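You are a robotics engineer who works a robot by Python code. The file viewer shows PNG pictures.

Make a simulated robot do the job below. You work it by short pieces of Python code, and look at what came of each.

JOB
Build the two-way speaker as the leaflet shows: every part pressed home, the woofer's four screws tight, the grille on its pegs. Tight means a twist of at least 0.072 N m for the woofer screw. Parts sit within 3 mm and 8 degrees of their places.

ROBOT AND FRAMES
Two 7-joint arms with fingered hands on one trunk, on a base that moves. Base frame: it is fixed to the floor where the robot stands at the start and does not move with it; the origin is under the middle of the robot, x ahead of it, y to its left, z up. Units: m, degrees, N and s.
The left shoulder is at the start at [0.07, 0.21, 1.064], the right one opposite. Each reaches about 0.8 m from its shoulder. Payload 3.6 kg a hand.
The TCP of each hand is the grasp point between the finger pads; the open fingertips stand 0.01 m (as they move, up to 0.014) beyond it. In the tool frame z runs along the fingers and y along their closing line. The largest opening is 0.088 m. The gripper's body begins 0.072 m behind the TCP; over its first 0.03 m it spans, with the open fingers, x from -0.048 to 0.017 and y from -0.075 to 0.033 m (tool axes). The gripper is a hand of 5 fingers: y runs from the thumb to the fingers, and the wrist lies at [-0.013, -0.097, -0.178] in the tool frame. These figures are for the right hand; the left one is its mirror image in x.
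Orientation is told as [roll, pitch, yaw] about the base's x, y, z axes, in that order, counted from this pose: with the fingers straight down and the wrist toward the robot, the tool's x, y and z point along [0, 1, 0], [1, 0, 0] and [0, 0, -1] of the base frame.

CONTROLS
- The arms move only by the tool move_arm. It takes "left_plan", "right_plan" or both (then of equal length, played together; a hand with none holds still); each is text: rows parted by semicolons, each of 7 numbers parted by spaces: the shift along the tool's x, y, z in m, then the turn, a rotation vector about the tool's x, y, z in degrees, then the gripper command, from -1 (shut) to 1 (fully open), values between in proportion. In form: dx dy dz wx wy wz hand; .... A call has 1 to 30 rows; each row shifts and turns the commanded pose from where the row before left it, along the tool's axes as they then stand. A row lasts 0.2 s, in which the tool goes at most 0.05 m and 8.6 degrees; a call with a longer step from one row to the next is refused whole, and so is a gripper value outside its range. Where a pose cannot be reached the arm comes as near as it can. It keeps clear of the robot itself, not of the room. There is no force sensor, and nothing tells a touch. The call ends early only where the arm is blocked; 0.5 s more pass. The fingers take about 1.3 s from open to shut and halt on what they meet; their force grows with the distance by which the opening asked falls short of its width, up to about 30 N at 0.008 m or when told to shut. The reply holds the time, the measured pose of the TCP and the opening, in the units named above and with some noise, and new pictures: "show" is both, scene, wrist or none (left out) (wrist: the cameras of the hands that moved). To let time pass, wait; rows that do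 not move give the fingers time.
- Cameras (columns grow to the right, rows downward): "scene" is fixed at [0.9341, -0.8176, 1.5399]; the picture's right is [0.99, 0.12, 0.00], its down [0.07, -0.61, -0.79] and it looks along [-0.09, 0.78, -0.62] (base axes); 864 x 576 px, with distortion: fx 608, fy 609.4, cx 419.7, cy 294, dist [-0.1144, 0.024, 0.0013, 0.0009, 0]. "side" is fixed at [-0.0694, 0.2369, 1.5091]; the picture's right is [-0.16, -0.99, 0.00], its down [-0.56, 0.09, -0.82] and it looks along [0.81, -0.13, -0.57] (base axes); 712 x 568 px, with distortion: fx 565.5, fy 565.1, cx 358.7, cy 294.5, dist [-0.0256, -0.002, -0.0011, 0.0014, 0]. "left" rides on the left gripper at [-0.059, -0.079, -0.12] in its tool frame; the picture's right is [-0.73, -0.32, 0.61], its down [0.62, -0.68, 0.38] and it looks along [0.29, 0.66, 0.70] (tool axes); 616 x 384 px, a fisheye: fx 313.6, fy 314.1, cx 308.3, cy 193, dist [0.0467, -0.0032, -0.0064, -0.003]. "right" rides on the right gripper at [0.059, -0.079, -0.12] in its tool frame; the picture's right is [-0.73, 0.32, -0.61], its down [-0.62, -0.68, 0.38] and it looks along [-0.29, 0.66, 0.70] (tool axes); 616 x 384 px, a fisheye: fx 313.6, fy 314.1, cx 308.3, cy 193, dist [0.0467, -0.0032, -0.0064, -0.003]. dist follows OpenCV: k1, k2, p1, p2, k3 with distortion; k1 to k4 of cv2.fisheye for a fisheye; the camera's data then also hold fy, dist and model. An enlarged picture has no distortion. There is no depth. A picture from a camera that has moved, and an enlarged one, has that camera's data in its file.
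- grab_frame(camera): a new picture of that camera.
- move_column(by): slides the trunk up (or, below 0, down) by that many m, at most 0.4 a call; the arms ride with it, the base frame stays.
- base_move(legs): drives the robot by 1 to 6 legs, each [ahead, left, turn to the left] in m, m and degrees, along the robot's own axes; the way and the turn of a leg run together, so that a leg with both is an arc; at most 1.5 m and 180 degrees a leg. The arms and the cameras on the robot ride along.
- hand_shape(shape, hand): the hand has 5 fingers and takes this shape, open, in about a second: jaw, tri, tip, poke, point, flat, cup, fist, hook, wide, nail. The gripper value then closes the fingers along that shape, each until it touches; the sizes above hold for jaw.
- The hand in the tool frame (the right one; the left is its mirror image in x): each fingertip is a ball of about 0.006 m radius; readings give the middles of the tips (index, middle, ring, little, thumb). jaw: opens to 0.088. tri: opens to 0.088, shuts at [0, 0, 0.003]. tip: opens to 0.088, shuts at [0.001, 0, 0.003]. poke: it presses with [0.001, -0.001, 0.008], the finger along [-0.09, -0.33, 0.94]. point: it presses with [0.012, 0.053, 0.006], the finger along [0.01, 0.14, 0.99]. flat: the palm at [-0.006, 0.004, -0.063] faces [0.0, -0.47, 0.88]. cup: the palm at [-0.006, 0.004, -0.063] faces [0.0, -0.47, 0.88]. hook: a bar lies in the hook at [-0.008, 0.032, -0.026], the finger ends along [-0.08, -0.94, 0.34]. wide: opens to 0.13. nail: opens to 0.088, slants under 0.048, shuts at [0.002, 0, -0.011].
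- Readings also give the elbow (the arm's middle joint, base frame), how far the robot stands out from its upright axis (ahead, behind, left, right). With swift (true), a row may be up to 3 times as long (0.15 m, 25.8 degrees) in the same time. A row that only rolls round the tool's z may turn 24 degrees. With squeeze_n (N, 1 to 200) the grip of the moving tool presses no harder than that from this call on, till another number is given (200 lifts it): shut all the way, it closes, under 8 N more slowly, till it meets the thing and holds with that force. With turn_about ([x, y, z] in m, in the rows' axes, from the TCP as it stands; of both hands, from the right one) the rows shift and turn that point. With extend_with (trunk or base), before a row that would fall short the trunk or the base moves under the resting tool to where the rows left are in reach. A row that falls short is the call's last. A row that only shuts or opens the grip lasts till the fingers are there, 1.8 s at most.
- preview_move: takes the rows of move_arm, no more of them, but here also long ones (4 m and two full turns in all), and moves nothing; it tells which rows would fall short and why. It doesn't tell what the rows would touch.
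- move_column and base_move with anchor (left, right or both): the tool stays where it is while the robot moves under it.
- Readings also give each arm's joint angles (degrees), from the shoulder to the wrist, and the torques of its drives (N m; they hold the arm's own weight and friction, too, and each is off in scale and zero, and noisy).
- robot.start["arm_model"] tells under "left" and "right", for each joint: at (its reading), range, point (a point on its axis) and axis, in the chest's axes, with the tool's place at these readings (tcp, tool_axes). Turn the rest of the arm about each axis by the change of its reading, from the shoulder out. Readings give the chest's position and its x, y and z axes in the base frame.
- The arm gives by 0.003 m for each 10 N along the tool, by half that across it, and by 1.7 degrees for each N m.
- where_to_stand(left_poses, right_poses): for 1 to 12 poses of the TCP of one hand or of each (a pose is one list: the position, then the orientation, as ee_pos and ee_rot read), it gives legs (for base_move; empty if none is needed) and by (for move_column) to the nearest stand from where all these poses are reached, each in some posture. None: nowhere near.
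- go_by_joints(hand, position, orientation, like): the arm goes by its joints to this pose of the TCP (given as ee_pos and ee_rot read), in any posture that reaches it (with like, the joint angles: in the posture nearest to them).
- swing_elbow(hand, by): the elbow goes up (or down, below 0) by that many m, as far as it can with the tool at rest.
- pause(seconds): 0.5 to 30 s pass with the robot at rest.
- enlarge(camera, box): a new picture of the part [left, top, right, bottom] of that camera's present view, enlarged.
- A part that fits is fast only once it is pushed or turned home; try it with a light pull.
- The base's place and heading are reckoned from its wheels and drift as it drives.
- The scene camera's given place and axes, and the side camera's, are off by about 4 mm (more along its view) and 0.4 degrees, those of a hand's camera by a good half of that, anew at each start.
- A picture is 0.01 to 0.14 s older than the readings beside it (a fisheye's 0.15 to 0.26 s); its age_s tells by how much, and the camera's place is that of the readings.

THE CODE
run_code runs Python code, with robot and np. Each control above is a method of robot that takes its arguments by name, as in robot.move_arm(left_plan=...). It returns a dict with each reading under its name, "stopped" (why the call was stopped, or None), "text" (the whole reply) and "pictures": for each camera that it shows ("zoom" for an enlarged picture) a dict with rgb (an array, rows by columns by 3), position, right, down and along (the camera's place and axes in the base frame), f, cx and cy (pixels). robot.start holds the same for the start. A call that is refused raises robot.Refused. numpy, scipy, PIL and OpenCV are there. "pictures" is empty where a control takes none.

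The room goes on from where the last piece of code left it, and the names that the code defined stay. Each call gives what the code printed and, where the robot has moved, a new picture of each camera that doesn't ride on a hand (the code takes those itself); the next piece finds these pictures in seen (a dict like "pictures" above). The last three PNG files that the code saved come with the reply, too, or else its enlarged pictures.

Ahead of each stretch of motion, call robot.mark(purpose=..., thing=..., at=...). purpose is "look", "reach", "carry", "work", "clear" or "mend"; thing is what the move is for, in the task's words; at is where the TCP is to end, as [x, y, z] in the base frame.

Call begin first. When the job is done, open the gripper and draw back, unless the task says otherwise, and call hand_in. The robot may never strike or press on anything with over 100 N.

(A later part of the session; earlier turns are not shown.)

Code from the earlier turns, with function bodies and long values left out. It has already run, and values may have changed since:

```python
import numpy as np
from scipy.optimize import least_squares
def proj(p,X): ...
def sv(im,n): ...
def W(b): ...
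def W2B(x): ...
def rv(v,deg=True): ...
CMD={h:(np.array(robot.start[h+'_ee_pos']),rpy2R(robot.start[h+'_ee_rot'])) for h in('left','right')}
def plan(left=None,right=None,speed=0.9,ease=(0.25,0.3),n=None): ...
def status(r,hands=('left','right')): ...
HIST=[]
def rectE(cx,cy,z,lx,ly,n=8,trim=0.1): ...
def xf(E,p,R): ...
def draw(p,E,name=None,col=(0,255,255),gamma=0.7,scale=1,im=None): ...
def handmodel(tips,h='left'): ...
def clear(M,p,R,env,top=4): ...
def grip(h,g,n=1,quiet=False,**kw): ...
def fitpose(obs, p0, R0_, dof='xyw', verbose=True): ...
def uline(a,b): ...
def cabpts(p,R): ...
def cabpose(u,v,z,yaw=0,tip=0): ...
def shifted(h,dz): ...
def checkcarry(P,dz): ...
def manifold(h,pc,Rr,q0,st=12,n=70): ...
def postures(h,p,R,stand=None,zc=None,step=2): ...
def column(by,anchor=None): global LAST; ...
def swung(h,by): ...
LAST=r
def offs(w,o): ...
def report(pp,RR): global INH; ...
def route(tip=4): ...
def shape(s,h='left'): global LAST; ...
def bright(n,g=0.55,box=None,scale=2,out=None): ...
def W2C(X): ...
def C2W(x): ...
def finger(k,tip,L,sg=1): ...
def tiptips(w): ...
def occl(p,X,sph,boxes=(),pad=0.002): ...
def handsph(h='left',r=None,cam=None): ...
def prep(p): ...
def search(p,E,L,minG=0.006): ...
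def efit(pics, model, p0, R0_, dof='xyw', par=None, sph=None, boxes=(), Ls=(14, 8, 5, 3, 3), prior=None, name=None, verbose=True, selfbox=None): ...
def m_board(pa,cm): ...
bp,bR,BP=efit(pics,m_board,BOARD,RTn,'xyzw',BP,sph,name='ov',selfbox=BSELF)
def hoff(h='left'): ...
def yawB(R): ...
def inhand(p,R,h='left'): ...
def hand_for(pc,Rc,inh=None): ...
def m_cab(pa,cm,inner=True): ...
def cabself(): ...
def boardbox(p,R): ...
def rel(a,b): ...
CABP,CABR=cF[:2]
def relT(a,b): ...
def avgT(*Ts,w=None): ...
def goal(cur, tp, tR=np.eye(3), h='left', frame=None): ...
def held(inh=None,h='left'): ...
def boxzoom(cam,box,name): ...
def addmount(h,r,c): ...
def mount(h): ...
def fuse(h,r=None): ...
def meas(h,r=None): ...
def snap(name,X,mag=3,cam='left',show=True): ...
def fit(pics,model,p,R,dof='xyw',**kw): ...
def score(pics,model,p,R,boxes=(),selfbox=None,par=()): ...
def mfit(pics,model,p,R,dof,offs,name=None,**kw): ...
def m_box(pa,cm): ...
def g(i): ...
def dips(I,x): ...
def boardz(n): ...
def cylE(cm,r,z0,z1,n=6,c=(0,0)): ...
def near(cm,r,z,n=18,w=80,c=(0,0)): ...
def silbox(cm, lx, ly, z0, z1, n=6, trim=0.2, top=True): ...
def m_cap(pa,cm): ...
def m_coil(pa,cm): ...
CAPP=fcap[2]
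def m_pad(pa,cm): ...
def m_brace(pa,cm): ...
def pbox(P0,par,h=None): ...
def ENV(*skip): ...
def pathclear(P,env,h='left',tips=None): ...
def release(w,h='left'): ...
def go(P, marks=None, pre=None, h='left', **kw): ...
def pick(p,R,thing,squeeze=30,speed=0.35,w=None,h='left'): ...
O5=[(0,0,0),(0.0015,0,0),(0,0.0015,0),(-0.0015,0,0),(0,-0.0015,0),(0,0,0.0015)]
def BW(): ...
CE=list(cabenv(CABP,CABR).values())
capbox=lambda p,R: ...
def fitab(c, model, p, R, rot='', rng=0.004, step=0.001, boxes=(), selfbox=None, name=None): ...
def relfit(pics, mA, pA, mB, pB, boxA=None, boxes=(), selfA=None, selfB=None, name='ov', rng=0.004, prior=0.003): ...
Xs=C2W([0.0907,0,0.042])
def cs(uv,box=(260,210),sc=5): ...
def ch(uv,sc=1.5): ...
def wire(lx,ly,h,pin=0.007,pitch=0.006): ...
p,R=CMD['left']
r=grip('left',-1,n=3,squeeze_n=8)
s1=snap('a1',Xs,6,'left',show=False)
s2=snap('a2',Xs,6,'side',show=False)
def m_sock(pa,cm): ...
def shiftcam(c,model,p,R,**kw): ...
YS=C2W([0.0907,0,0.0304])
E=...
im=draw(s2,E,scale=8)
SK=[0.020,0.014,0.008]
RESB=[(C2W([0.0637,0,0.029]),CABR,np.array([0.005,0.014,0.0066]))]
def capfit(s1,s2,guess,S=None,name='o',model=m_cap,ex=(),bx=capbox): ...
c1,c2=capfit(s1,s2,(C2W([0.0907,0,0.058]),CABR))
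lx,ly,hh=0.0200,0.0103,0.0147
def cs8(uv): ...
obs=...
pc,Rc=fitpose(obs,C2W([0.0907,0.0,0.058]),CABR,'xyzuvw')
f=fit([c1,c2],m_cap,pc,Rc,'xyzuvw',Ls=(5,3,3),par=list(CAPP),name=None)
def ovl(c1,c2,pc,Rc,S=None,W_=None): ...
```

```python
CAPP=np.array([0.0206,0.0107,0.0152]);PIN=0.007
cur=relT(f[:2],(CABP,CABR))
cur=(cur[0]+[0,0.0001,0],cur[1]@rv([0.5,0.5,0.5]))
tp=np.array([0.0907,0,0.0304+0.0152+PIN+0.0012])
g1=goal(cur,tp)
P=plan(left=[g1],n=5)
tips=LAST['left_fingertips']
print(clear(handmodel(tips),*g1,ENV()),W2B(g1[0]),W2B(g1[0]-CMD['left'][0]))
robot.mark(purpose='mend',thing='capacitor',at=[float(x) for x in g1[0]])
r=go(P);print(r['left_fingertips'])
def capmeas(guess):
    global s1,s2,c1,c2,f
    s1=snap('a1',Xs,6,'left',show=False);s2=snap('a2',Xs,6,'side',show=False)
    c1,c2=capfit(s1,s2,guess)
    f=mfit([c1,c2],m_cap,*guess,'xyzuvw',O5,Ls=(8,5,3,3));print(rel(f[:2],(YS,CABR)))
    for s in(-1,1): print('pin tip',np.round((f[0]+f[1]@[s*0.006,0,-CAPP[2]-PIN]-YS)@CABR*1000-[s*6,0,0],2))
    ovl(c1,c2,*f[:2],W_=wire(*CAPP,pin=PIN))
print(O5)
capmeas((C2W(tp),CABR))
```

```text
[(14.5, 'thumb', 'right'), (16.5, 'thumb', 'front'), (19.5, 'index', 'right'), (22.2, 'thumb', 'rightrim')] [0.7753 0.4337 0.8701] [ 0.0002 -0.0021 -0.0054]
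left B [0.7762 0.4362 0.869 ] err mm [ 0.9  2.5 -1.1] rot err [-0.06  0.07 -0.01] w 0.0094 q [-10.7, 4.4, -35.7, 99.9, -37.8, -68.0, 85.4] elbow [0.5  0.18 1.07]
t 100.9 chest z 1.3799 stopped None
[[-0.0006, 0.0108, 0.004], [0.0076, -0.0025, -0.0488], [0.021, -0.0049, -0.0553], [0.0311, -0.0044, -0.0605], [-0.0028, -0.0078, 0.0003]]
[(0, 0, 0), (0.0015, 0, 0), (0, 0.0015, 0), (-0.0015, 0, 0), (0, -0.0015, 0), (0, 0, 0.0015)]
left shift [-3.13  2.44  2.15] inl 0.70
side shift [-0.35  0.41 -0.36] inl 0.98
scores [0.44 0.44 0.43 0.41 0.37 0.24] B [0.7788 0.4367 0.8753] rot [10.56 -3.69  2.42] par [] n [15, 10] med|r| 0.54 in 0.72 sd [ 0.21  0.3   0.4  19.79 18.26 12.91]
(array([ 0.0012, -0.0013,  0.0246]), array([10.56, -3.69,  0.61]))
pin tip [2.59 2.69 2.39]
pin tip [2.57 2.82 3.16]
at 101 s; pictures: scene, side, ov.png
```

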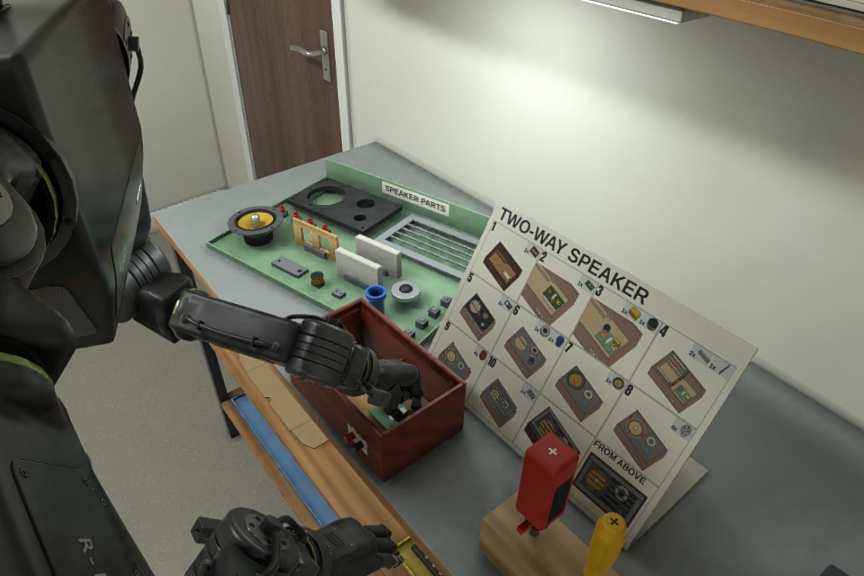

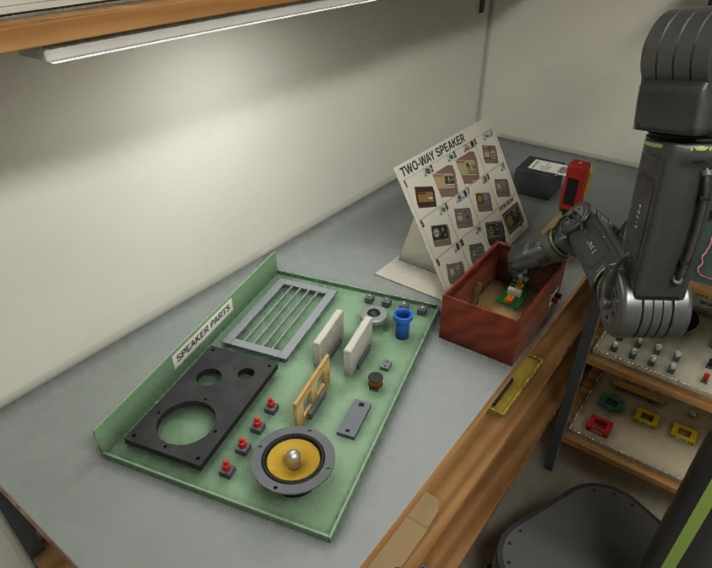

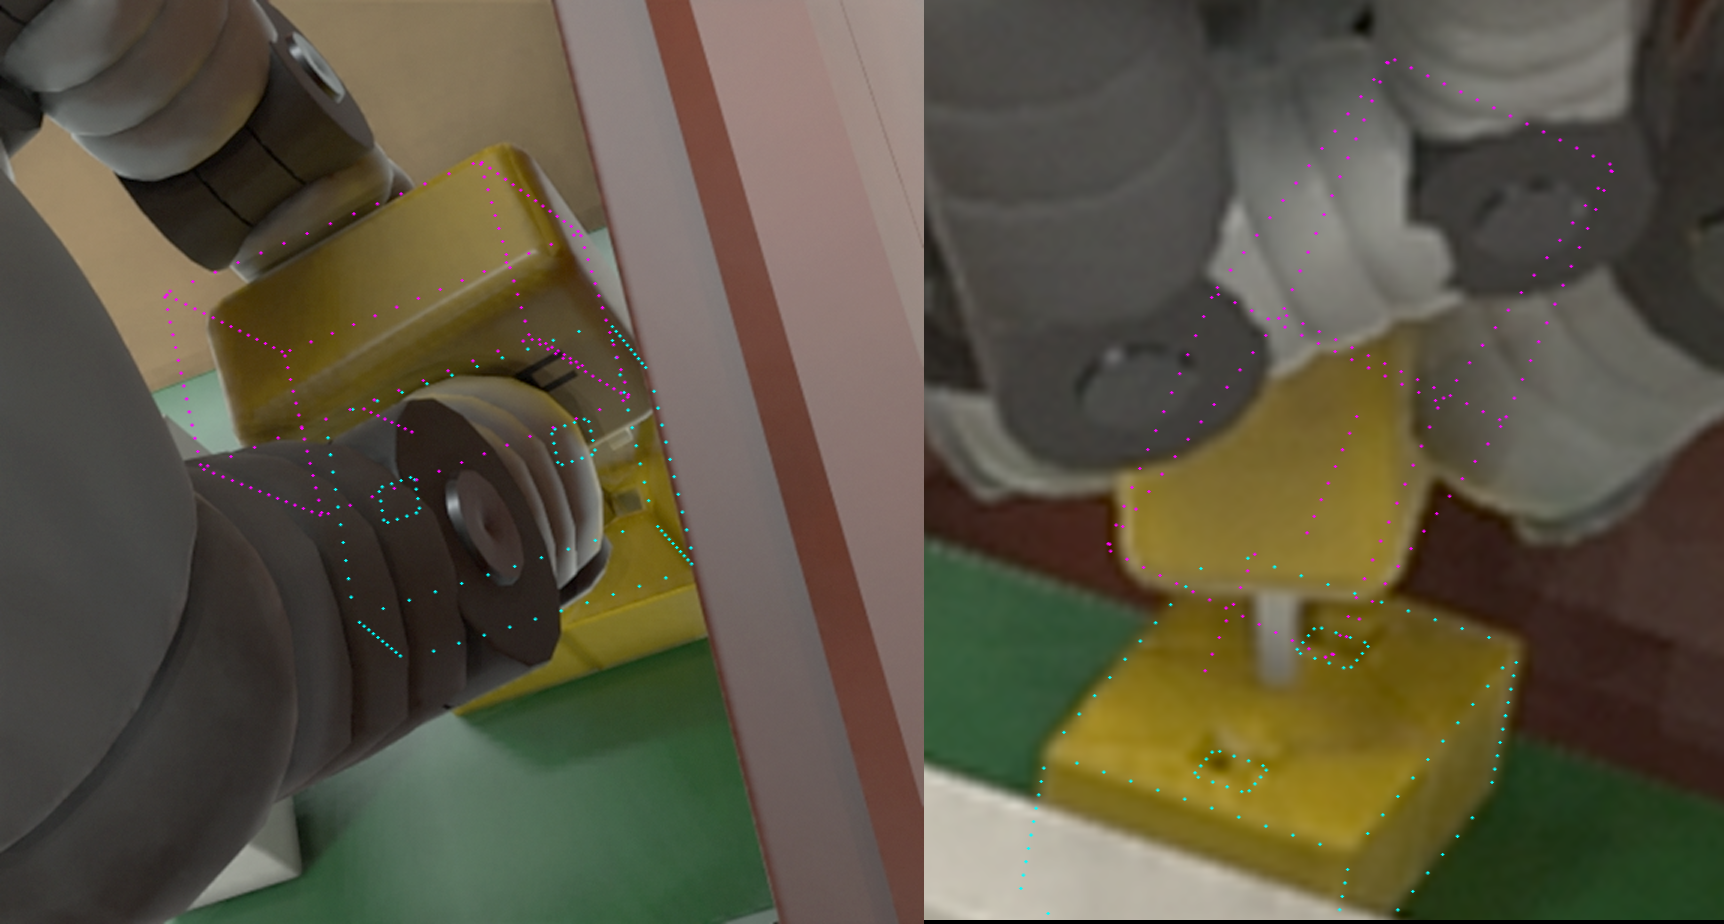

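```python
HSH=CABR@np.array([-0.00243,-0.00073,0.0002]);SSH=CABR@np.array([-0.00033,0.0004,-0.00033])
def pre(c):
    q=dict(c);q['position']=c['position']-(HSH if c['cam']=='left' else SSH);return q
def capfit(s1,s2,guess,S=None,ex=(),bx=capbox):
    S=YS if S is None else S
    b=bx(*guess)+RESB+list(ex)+list(CE)
    return [shiftcam(pre(s),m_sock,S,CABR,boxes=b,rng=0.0012) for s in(s1,s2)]
c1,c2=capfit(s1,s2,(C2W(tp),CABR))
def cs8(uv,c=None):
    u,v=proj(c or c2,YS+[0,0,0.012]);return (np.array(uv)-[924,0]+0.5)/8-0.5+(int(u)-50,int(v)-58)
lx,ly,hh=0.0200,0.0103,0.0149
obs=[(c2,(-lx/2,ly/2,-hh),cs8((1122,585))),(c2,(-lx/2,-ly/2,-hh),cs8((1405,598))),(c2,(-0.006,0,-hh-PIN),cs8((1277,683))),
(c1,(lx/2,ly/2,0),ch((514,138))),(c1,(lx/2,-ly/2,0),ch((566,250))),(c1,(0.006,0,-hh-PIN),ch((622,441))),(c1,(-lx/2,ly/2,0),ch((205,310)))]
pc,Rc=fitpose(obs,C2W(tp),CABR,'xyzuvw');print(rel((pc,Rc),(YS,CABR)))
f=fit([c1,c2],m_cap,pc,Rc,'xyzuvw',Ls=(5,3,3),boxes=CE);print(rel(f[:2],(YS,CABR)))
def pins(f,S=None,h=None):
    S=YS if S is None else S
    for s in(-1,1): print('pin tip',np.round((f[0]+f[1]@[s*0.006,0,-(h or CAPP[2])-PIN]-S)@CABR*1000-[s*6,0,0],2))
pins(f);pins((pc,Rc))
ovl(c1,c2,*f[:2],W_=wire(*CAPP,pin=PIN))
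```

```text
left shift [-0.01 -0.4  -0.2 ] inl 0.33
side shift [-0.02  0.01 -0.03] inl 0.98
B [0.7799 0.4431 0.8747] rot [-11.0871   2.2844  15.6108] res [ 2.7  0.  -2.3 -0.8  0.6  0.2 -4.2 -0.3  0.2  0.7 -0.4  0.2  5.7 -0.6]
(array([0.0025, 0.005 , 0.024 ]), array([-11.09,   2.28,  13.8 ]))
B [0.7799 0.4433 0.8747] rot [-11.34   2.38  14.67] par [] n [18, 10] med|r| 0.41 in 0.68 sd [ 0.1   0.2   0.22 18.35 12.51 11.11]
(array([0.0025, 0.0052, 0.024 ]), array([-11.34,   2.38,  12.86]))
pin tip [ 2.72 -0.58  2.51]
pin tip [2.41 2.09 2.01]
pin tip [ 2.87 -0.74  2.49]
pin tip [2.51 2.12 2.01]
at 101 s; pictures: ov.png
```

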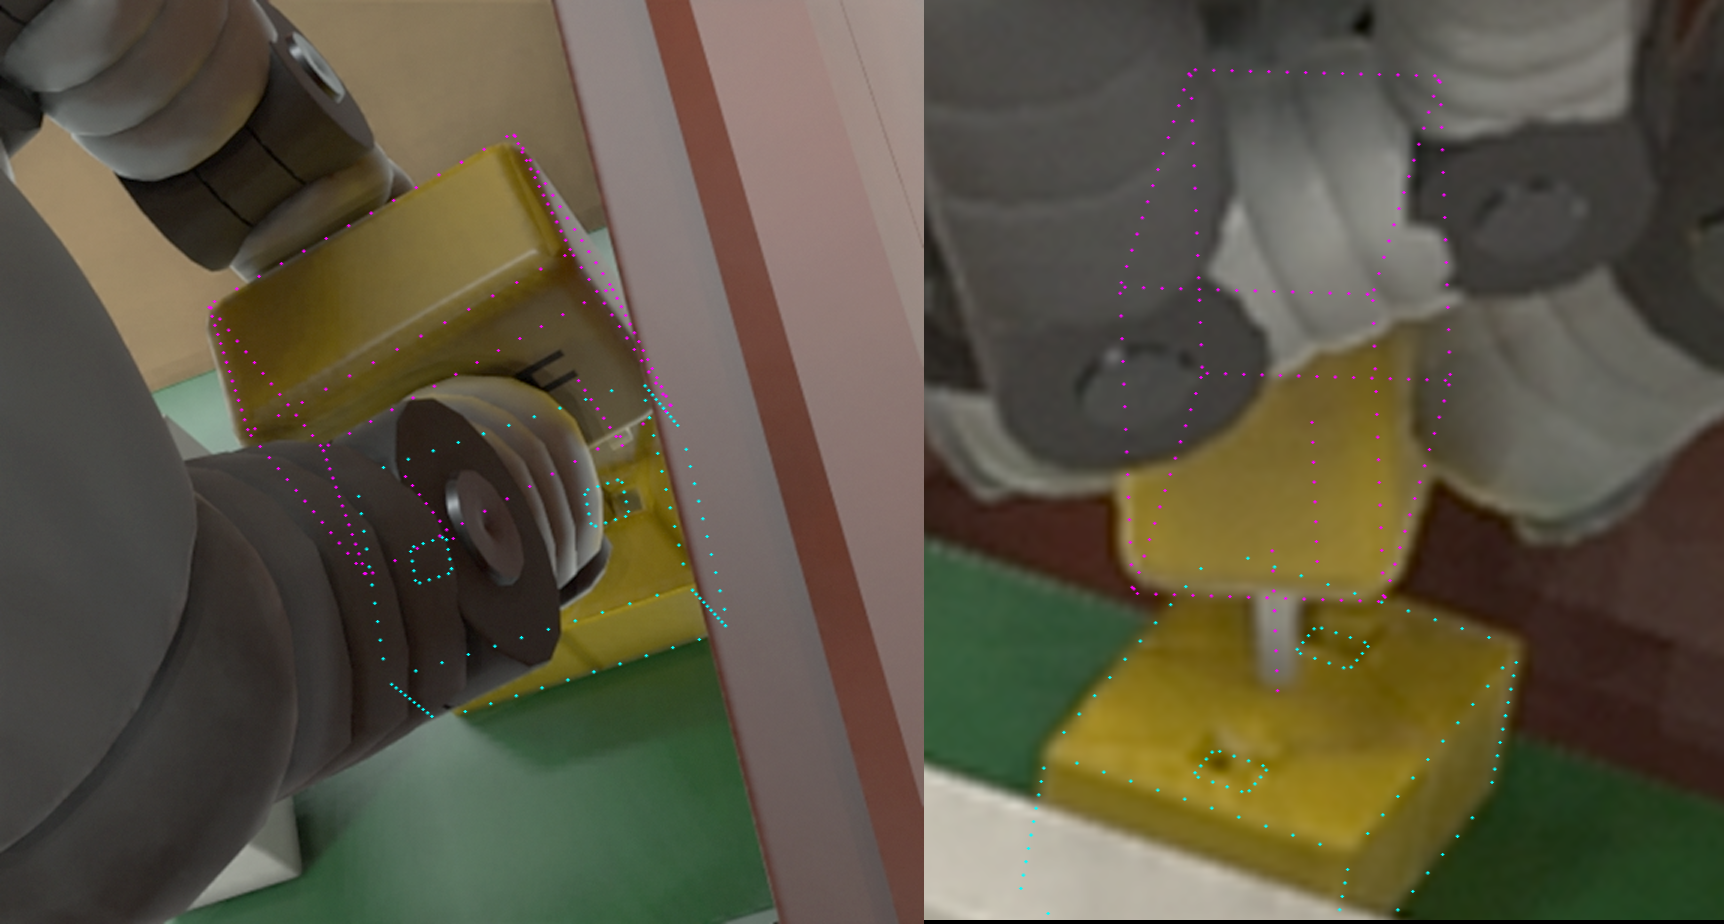

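```python
r=grip('left',-1,n=3,squeeze_n=4);print(r['left_fingertips'])
def two(Xs,box=None):
    global s1,s2
    s1=snap('a1',Xs,6,'left',show=False);s2=snap('a2',Xs,6,'side',show=False)
def rawv(S,name='raw'):
    out=[]
    for c in(s1,s2):
        sc=1.5 if c['cam'] in('left','right') else 8
        im=draw(c,None,scale=sc)
        if sc==8:
            u,v=proj(c,S+[0,0,0.012]);u=int(u);v=int(v);im=im[max(0,v-58)*8:(v+57)*8,max(0,u-50)*8:(u+50)*8]
        out.append(im)
    H=max(i.shape[0] for i in out);sv(np.hstack([np.pad(i,((0,H-i.shape[0]),(0,0),(0,0))) for i in out]),name+'.png')
two(Xs);rawv(YS,'r1')
r=robot.pause(seconds=1.5);LAST=r;HIST.append(r);status(r,['left']);print(r['left_fingertips'])
two(Xs);rawv(YS,'r2')
```

```text
left B [0.7761 0.4362 0.869 ] err mm [ 0.8  2.5 -1.1] rot err [-0.07  0.08  0.08] w 0.0114 q [-10.7, 4.3, -35.7, 99.8, -37.8, -68.1, 85.5] elbow [0.5  0.18 1.07]
t 102.1 chest z 1.3799 stopped None
[[-0.0009, 0.0101, 0.0035], [0.008, -0.0018, -0.0463], [0.0207, -0.0041, -0.0537], [0.0309, -0.0046, -0.0576], [-0.0035, -0.0117, -0.0001]]
left B [0.7761 0.4362 0.8689] err mm [ 0.8  2.5 -1.2] rot err [-0.07  0.08  0.08] w 0.0103 q [-10.7, 4.3, -35.7, 99.8, -37.8, -68.1, 85.5] elbow [0.5  0.18 1.07]
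t 103.6 chest z 1.3799 stopped None
[[-0.0009, 0.0101, 0.0035], [0.0079, -0.0018, -0.0463], [0.0212, -0.0049, -0.0535], [0.0308, -0.0054, -0.0567], [-0.0021, -0.01, 0.0014]]
at 104 s; pictures: scene, side, r1.png, r2.png
```

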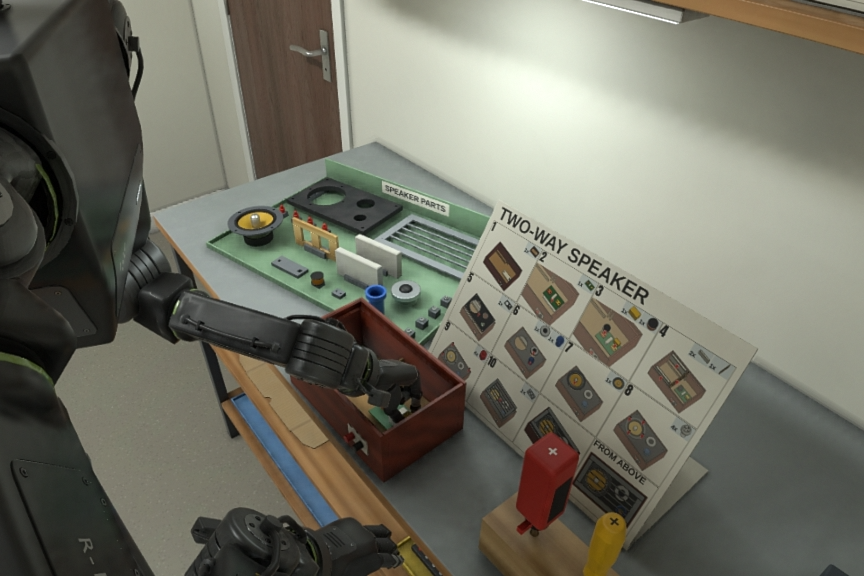

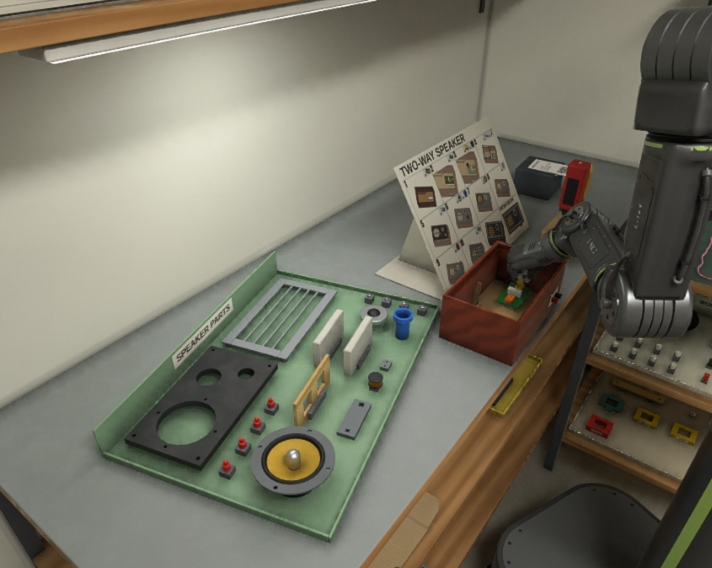

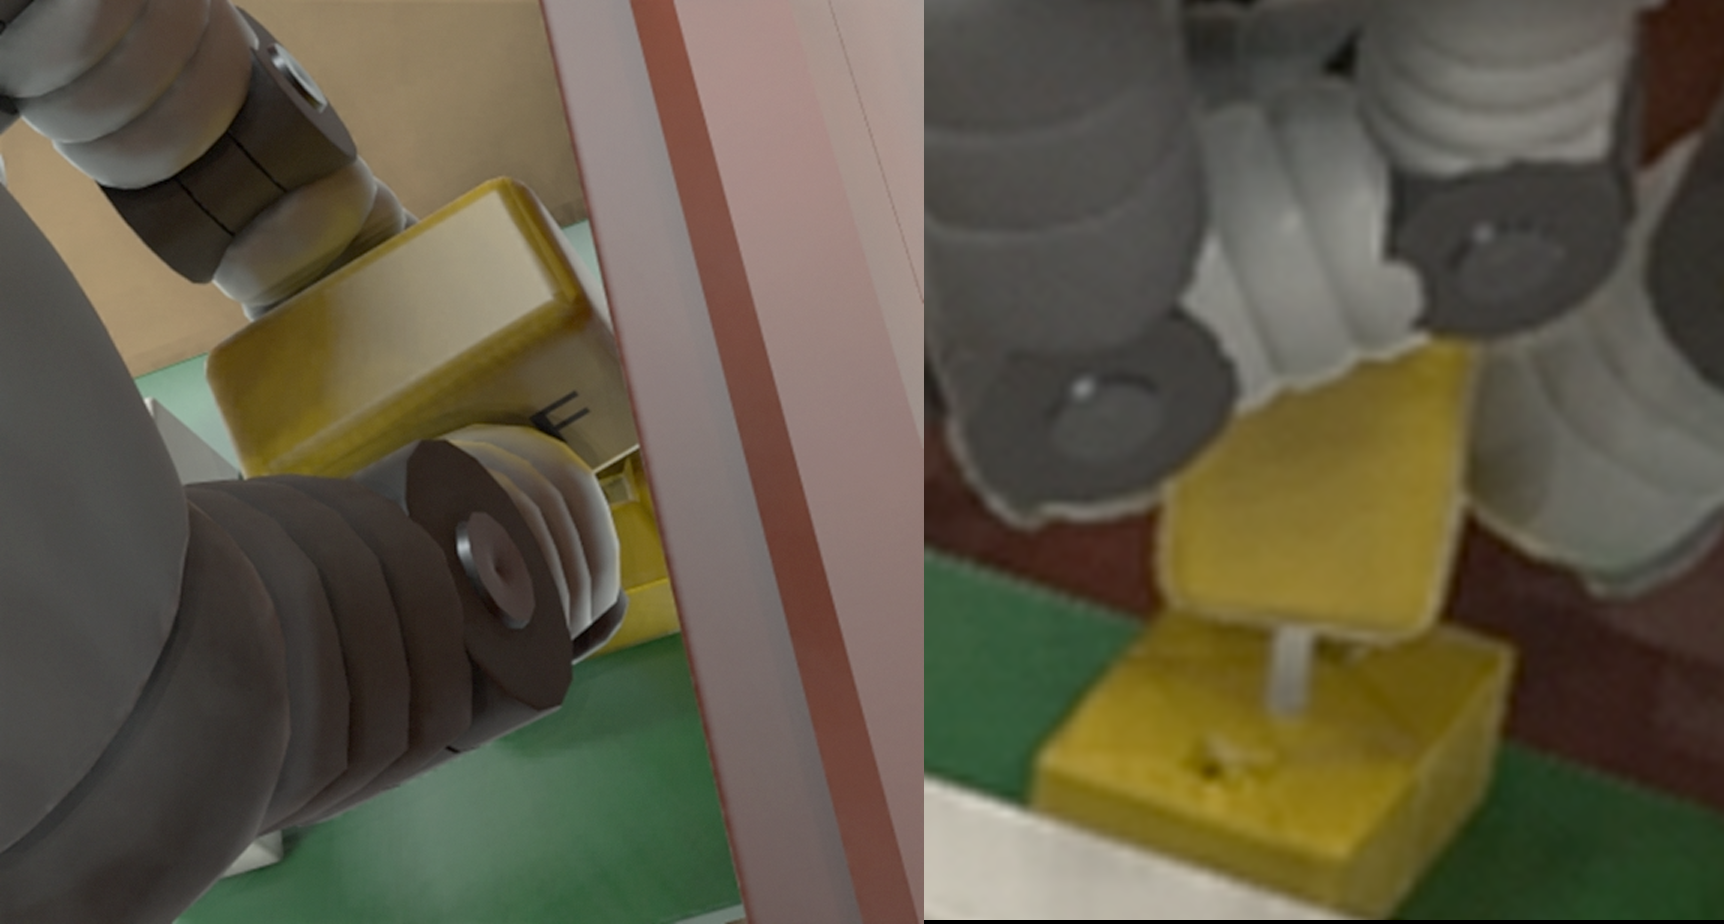

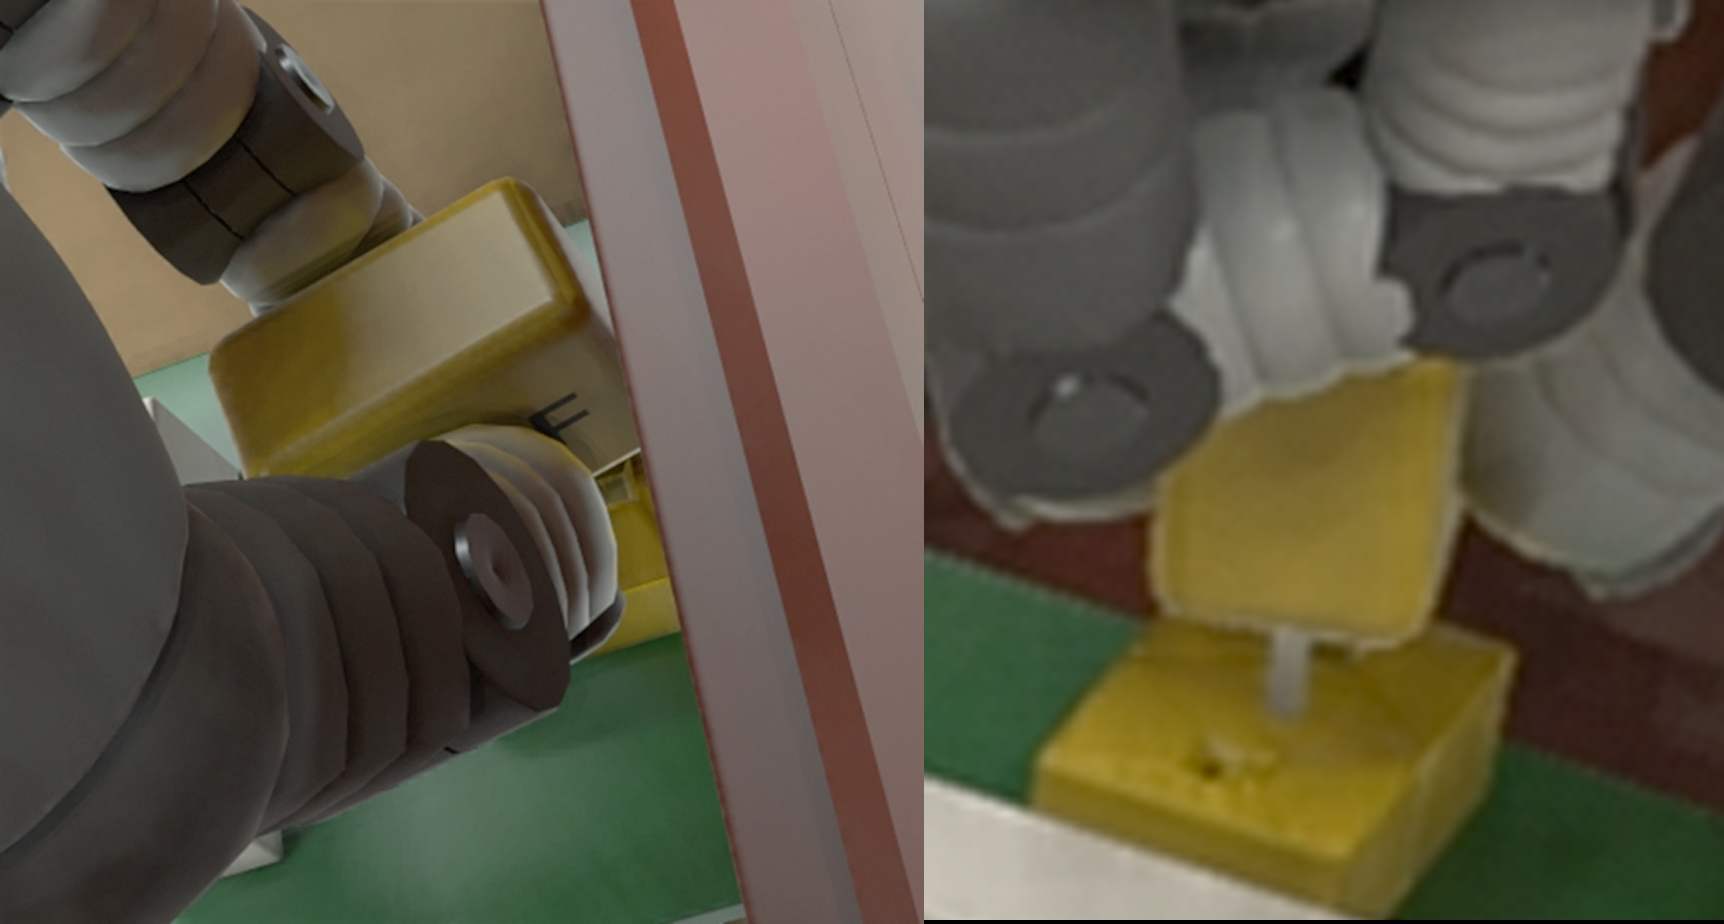

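```python
def clickcam(c,obs):
    X0=np.mean([o[0] for o in obs],0);d=X0-c['position'];d/=np.linalg.norm(d);a=np.cross(d,[0,0,1.]);a/=np.linalg.norm(a);b=np.cross(a,d)
    s=least_squares(lambda x:np.concatenate([proj(c,X+a*x[0]+b*x[1])-uv for X,uv in obs]),[0,0],x_scale=0.001)
    q=dict(c);sh=a*s.x[0]+b*s.x[1];q['position']=c['position']-sh;print(c['cam'],'click shift',np.round(sh@CABR*1000,2),np.round(s.fun,1));return q
def SP(x,y,z=0,S=None): return (YS if S is None else S)+CABR@np.array([x,y,z])/1000
c1=clickcam(s1,[(SP(6,0,-0.5),ch((616,485)))])
c2=shiftcam(pre(s2),m_sock,YS,CABR,boxes=capbox(*f[:2])+RESB+list(CE),rng=0.0012)
def cs8(uv,S=None):
    u,v=proj(s2,(YS if S is None else S)+[0,0,0.012]);return (np.array(uv)-[924,0]+0.5)/8-0.5+(int(u)-50,int(v)-58)
obs=[(c2,(-lx/2,ly/2,-hh),cs8((1152,612))),(c2,(-lx/2,-ly/2,-hh),cs8((1428,647))),(c2,(-0.006,0,-hh-PIN),cs8((1285,720))),
(c1,(lx/2,ly/2,0),ch((514,173))),(c1,(lx/2,-ly/2,0),ch((582,318))),(c1,(-lx/2,ly/2,0),ch((203,350)))]
pc,Rc=fitpose(obs,*f[:2],'xyzuvw');print(rel((pc,Rc),(YS,CABR)));pins((pc,Rc))
f=fit([c1,c2],m_cap,pc,Rc,'xyzuvw',Ls=(5,3,3),boxes=CE);print(rel(f[:2],(YS,CABR)));pins(f)
ovl(c1,c2,*f[:2],W_=wire(*CAPP,pin=PIN))
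```

```text
left click shift [-0.96 -0.42  0.03] [-0.  0.]
side shift [-0.02  0.02 -0.02] inl 0.96
B [0.7791 0.4384 0.8753] rot [-1.4339  3.7501 15.182 ] res [ 2.4 -1.6 -2.  -0.6 -0.6 -0.3 -1.9  4.8  0.1 -0.8  1.7 -0.6]
(array([0.0016, 0.0004, 0.0246]), array([-1.43,  3.75, 13.37]))
pin tip [ 0.47 -1.86  2.87]
pin tip [0.12 0.9  2.08]
B [0.7789 0.439  0.8751] rot [-3.7   3.37 15.62] par [] n [20, 10] med|r| 0.42 in 0.83 sd [ 0.11  0.24  0.19 39.48 23.25 11.82]
(array([0.0013, 0.001 , 0.0244]), array([-3.7 ,  3.37, 13.8 ]))
pin tip [ 0.59 -2.15  2.59]
pin tip [0.22 0.71 1.88]
at 104 s; pictures: ov.png
```

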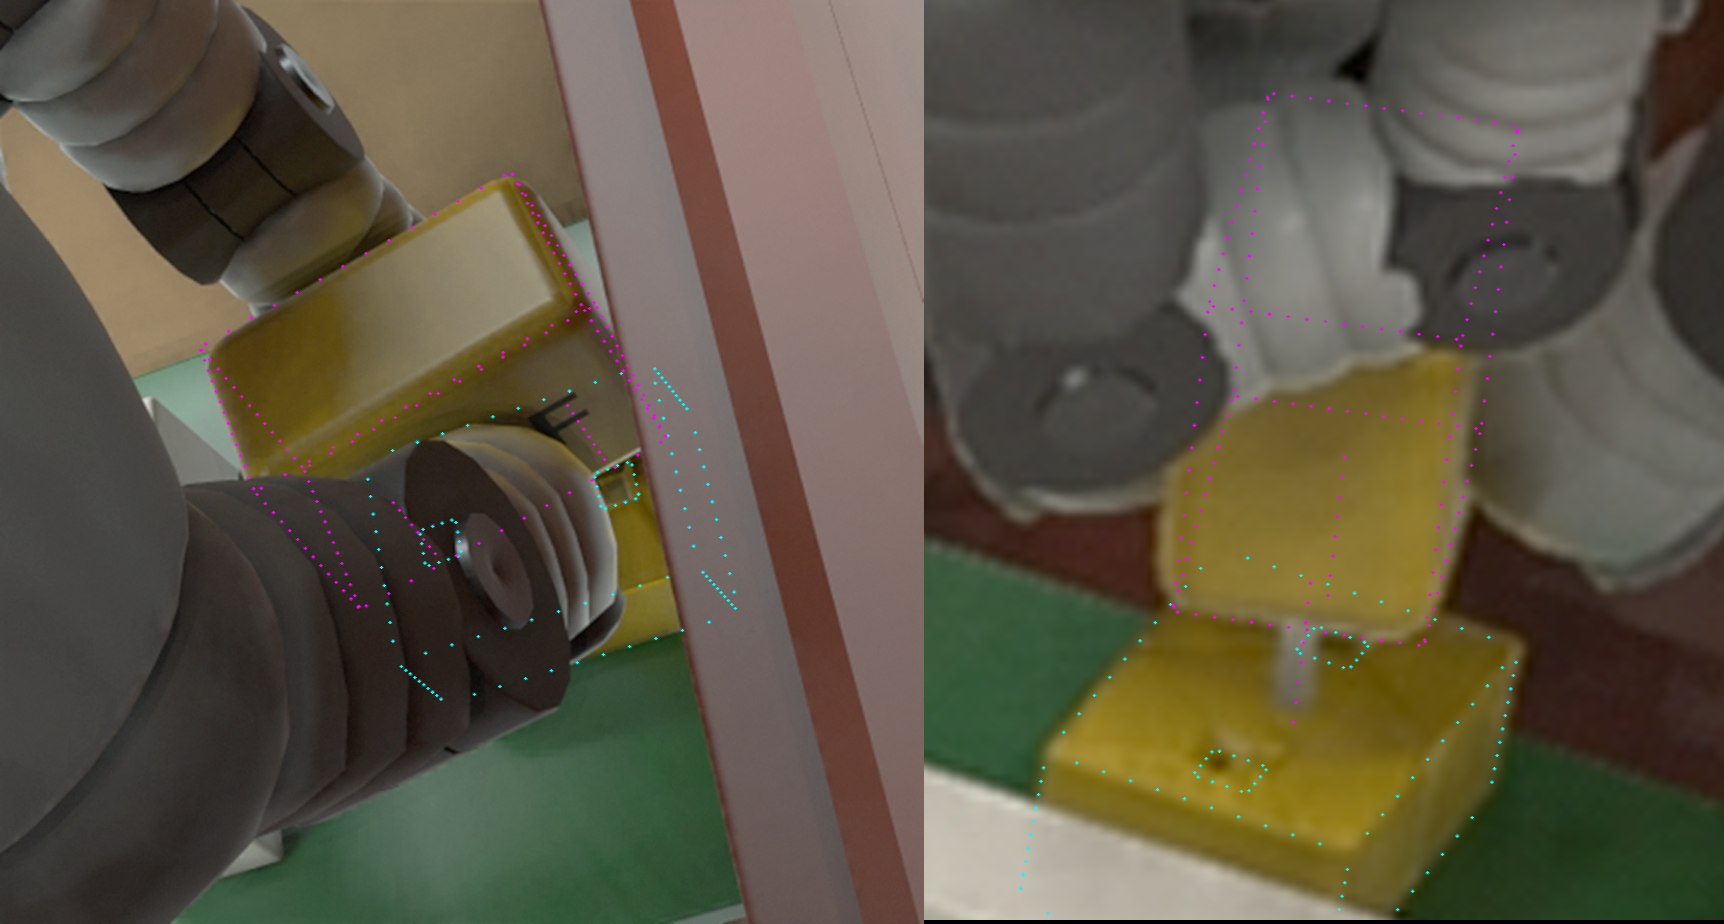

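```python
cur=relT(avgT(f[:2],(pc,Rc),w=[2,1]),(CABP,CABR))
tp=np.array([0.0907,0,0.0304+0.0152+PIN+0.0012])
g1=goal(cur,tp)
P=plan(left=[g1],n=6)
print(clear(handmodel(LAST['left_fingertips']),*g1,ENV()),W2B(g1[0]),W2B(g1[0]-CMD['left'][0]))
robot.mark(purpose='mend',thing='capacitor',at=[float(x) for x in g1[0]])
r=go(P);print(r['left_fingertips'])
two(Xs);rawv(YS,'r1')
```

```text
[(16.6, 'thumb', 'front'), (17.6, 'thumb', 'right'), (18.2, 'index', 'right'), (22.3, 'thumb', 'frontrim')] [0.7738 0.434  0.8687] [-0.0015  0.0003 -0.0013]
left B [0.7729 0.4358 0.8669] err mm [-0.8  1.8 -1.8] rot err [0.11 0.17 0.32] w 0.0103 q [-9.6, 14.6, -40.5, 102.0, -31.7, -57.7, 83.7] elbow [0.45 0.2  1.08]
t 105.3 chest z 1.3807 stopped None
[[-0.0009, 0.0101, 0.0035], [0.0079, -0.0018, -0.0463], [0.0212, -0.0049, -0.0535], [0.0308, -0.0054, -0.0567], [-0.0021, -0.01, 0.0014]]
at 105 s; pictures: scene, side, r1.png
```

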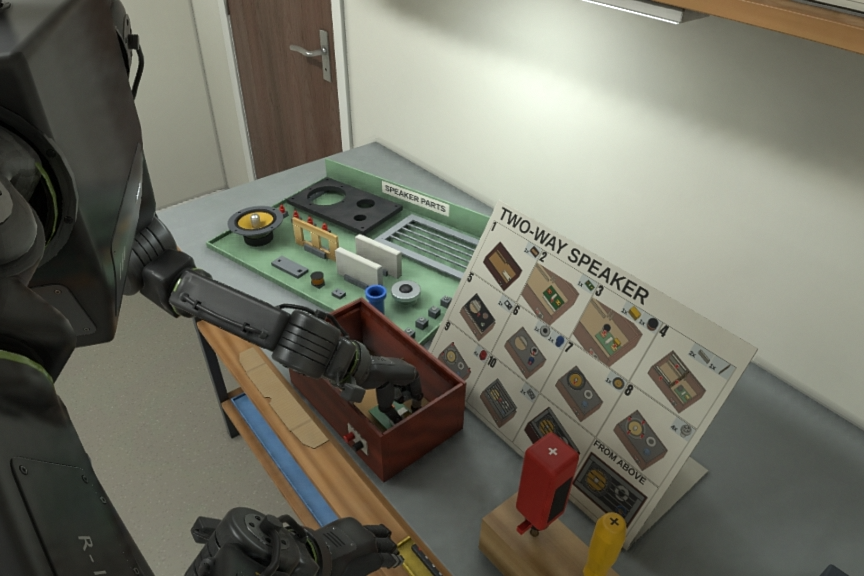

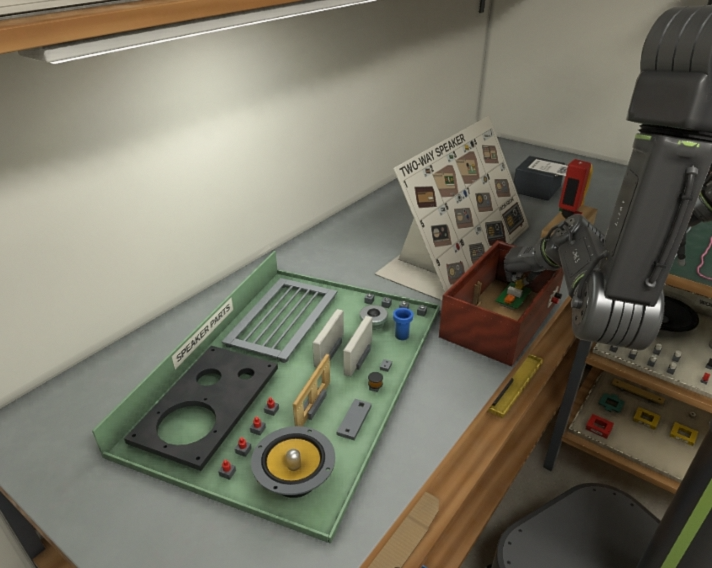

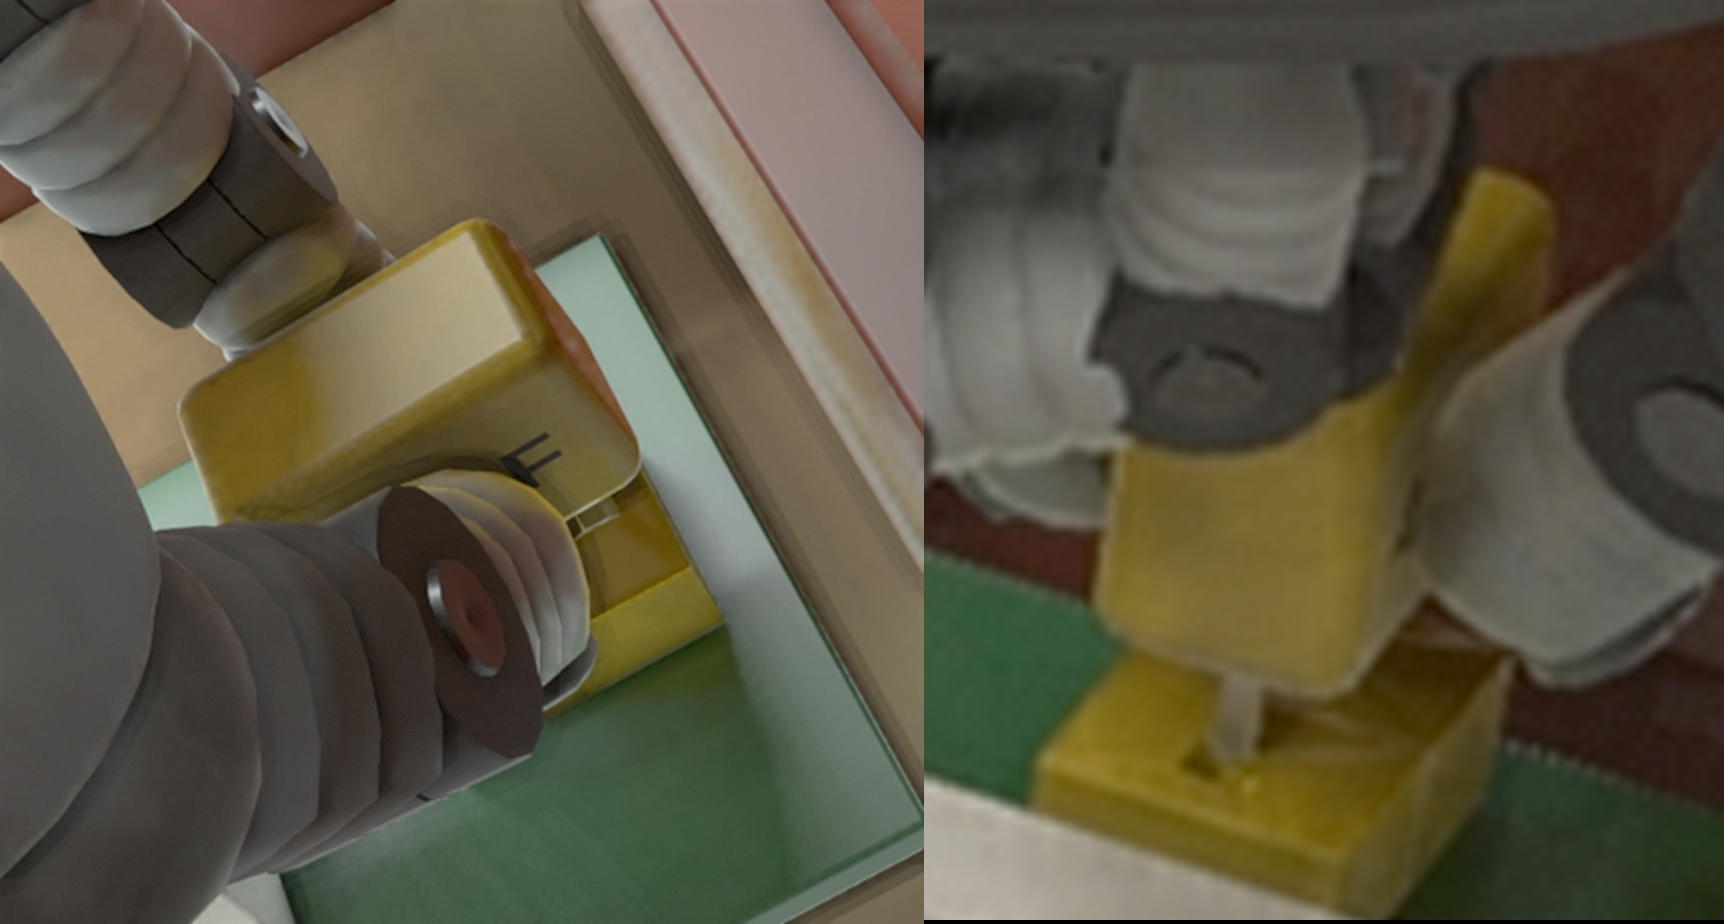

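```python
c1=clickcam(s1,[(SP(10,-7,0),ch((692,566))),(SP(10,-7,-8),ch((724,622))),(SP(6,0,-0.5),ch((592,509)))])
g0=(C2W(tp),CABR)
c1=shiftcam(c1,m_sock,YS,CABR,boxes=capbox(*g0)+RESB+list(CE),rng=0.0005)
c2=shiftcam(pre(s2),m_sock,YS,CABR,boxes=capbox(*g0)+RESB+list(CE),rng=0.0012)
obs=[(c2,(-lx/2,ly/2,-hh),cs8((1093,622))),(c2,(-lx/2,-ly/2,-hh),cs8((1340,703))),(c2,(-0.006,0,-hh-PIN),cs8((1236,762))),(c2,(lx/2,-ly/2,0),cs8((1560,195))),
(c1,(lx/2,ly/2,0),ch((480,215))),(c1,(lx/2,-ly/2,0),ch((548,355))),(c1,(-lx/2,ly/2,0),ch((174,394))),(c1,(lx/2,-ly/2,-hh),ch((644,470)))]
pc,Rc=fitpose(obs,*g0,'xyzuvw');print(rel((pc,Rc),(YS,CABR)));pins((pc,Rc))
f=fit([c1,c2],m_cap,pc,Rc,'xyzuvw',Ls=(5,3,3),boxes=CE);print(rel(f[:2],(YS,CABR)));pins(f)
ovl(c1,c2,*f[:2],W_=wire(*CAPP,pin=PIN))
bright('a1',0.6,box=(340,280,500,440),scale=6)
```

```text
left click shift [-2.39 -0.74 -0.35] [-0.5 -0.6  2.5  0.  -1.9  0.6]
left shift [-0.07  0.01  0.02] inl 0.96
side shift [-0.12  0.06 -0.16] inl 0.95
B [0.7773 0.4377 0.874 ] rot [ 0.9707 -3.5051  1.0133] res [ 1.9 -0.3 -1.1 -0.5 -0.6 -2.7  0.6  0.5 -0.5  1.  -0.3 -0.9  4.5  0.1 -1.3  0.2]
(array([-0.0003, -0.0003,  0.0233]), array([ 0.97, -3.51, -0.8 ]))
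pin tip [1.06 0.16 0.76]
pin tip [ 1.04 -0.01  1.49]
B [0.777  0.4381 0.8738] rot [-0.45 -5.37  0.41] par [] n [26, 17] med|r| 0.22 in 0.84 sd [ 0.1   0.12  0.13 12.28 11.13  8.33]
(array([-0.0006,  0.0001,  0.023 ]), array([-0.45, -5.37, -1.4 ]))
pin tip [1.53 0.05 0.38]
pin tip [ 1.47 -0.24  1.51]
at 105 s; pictures: ov.png, a1_b.png
```

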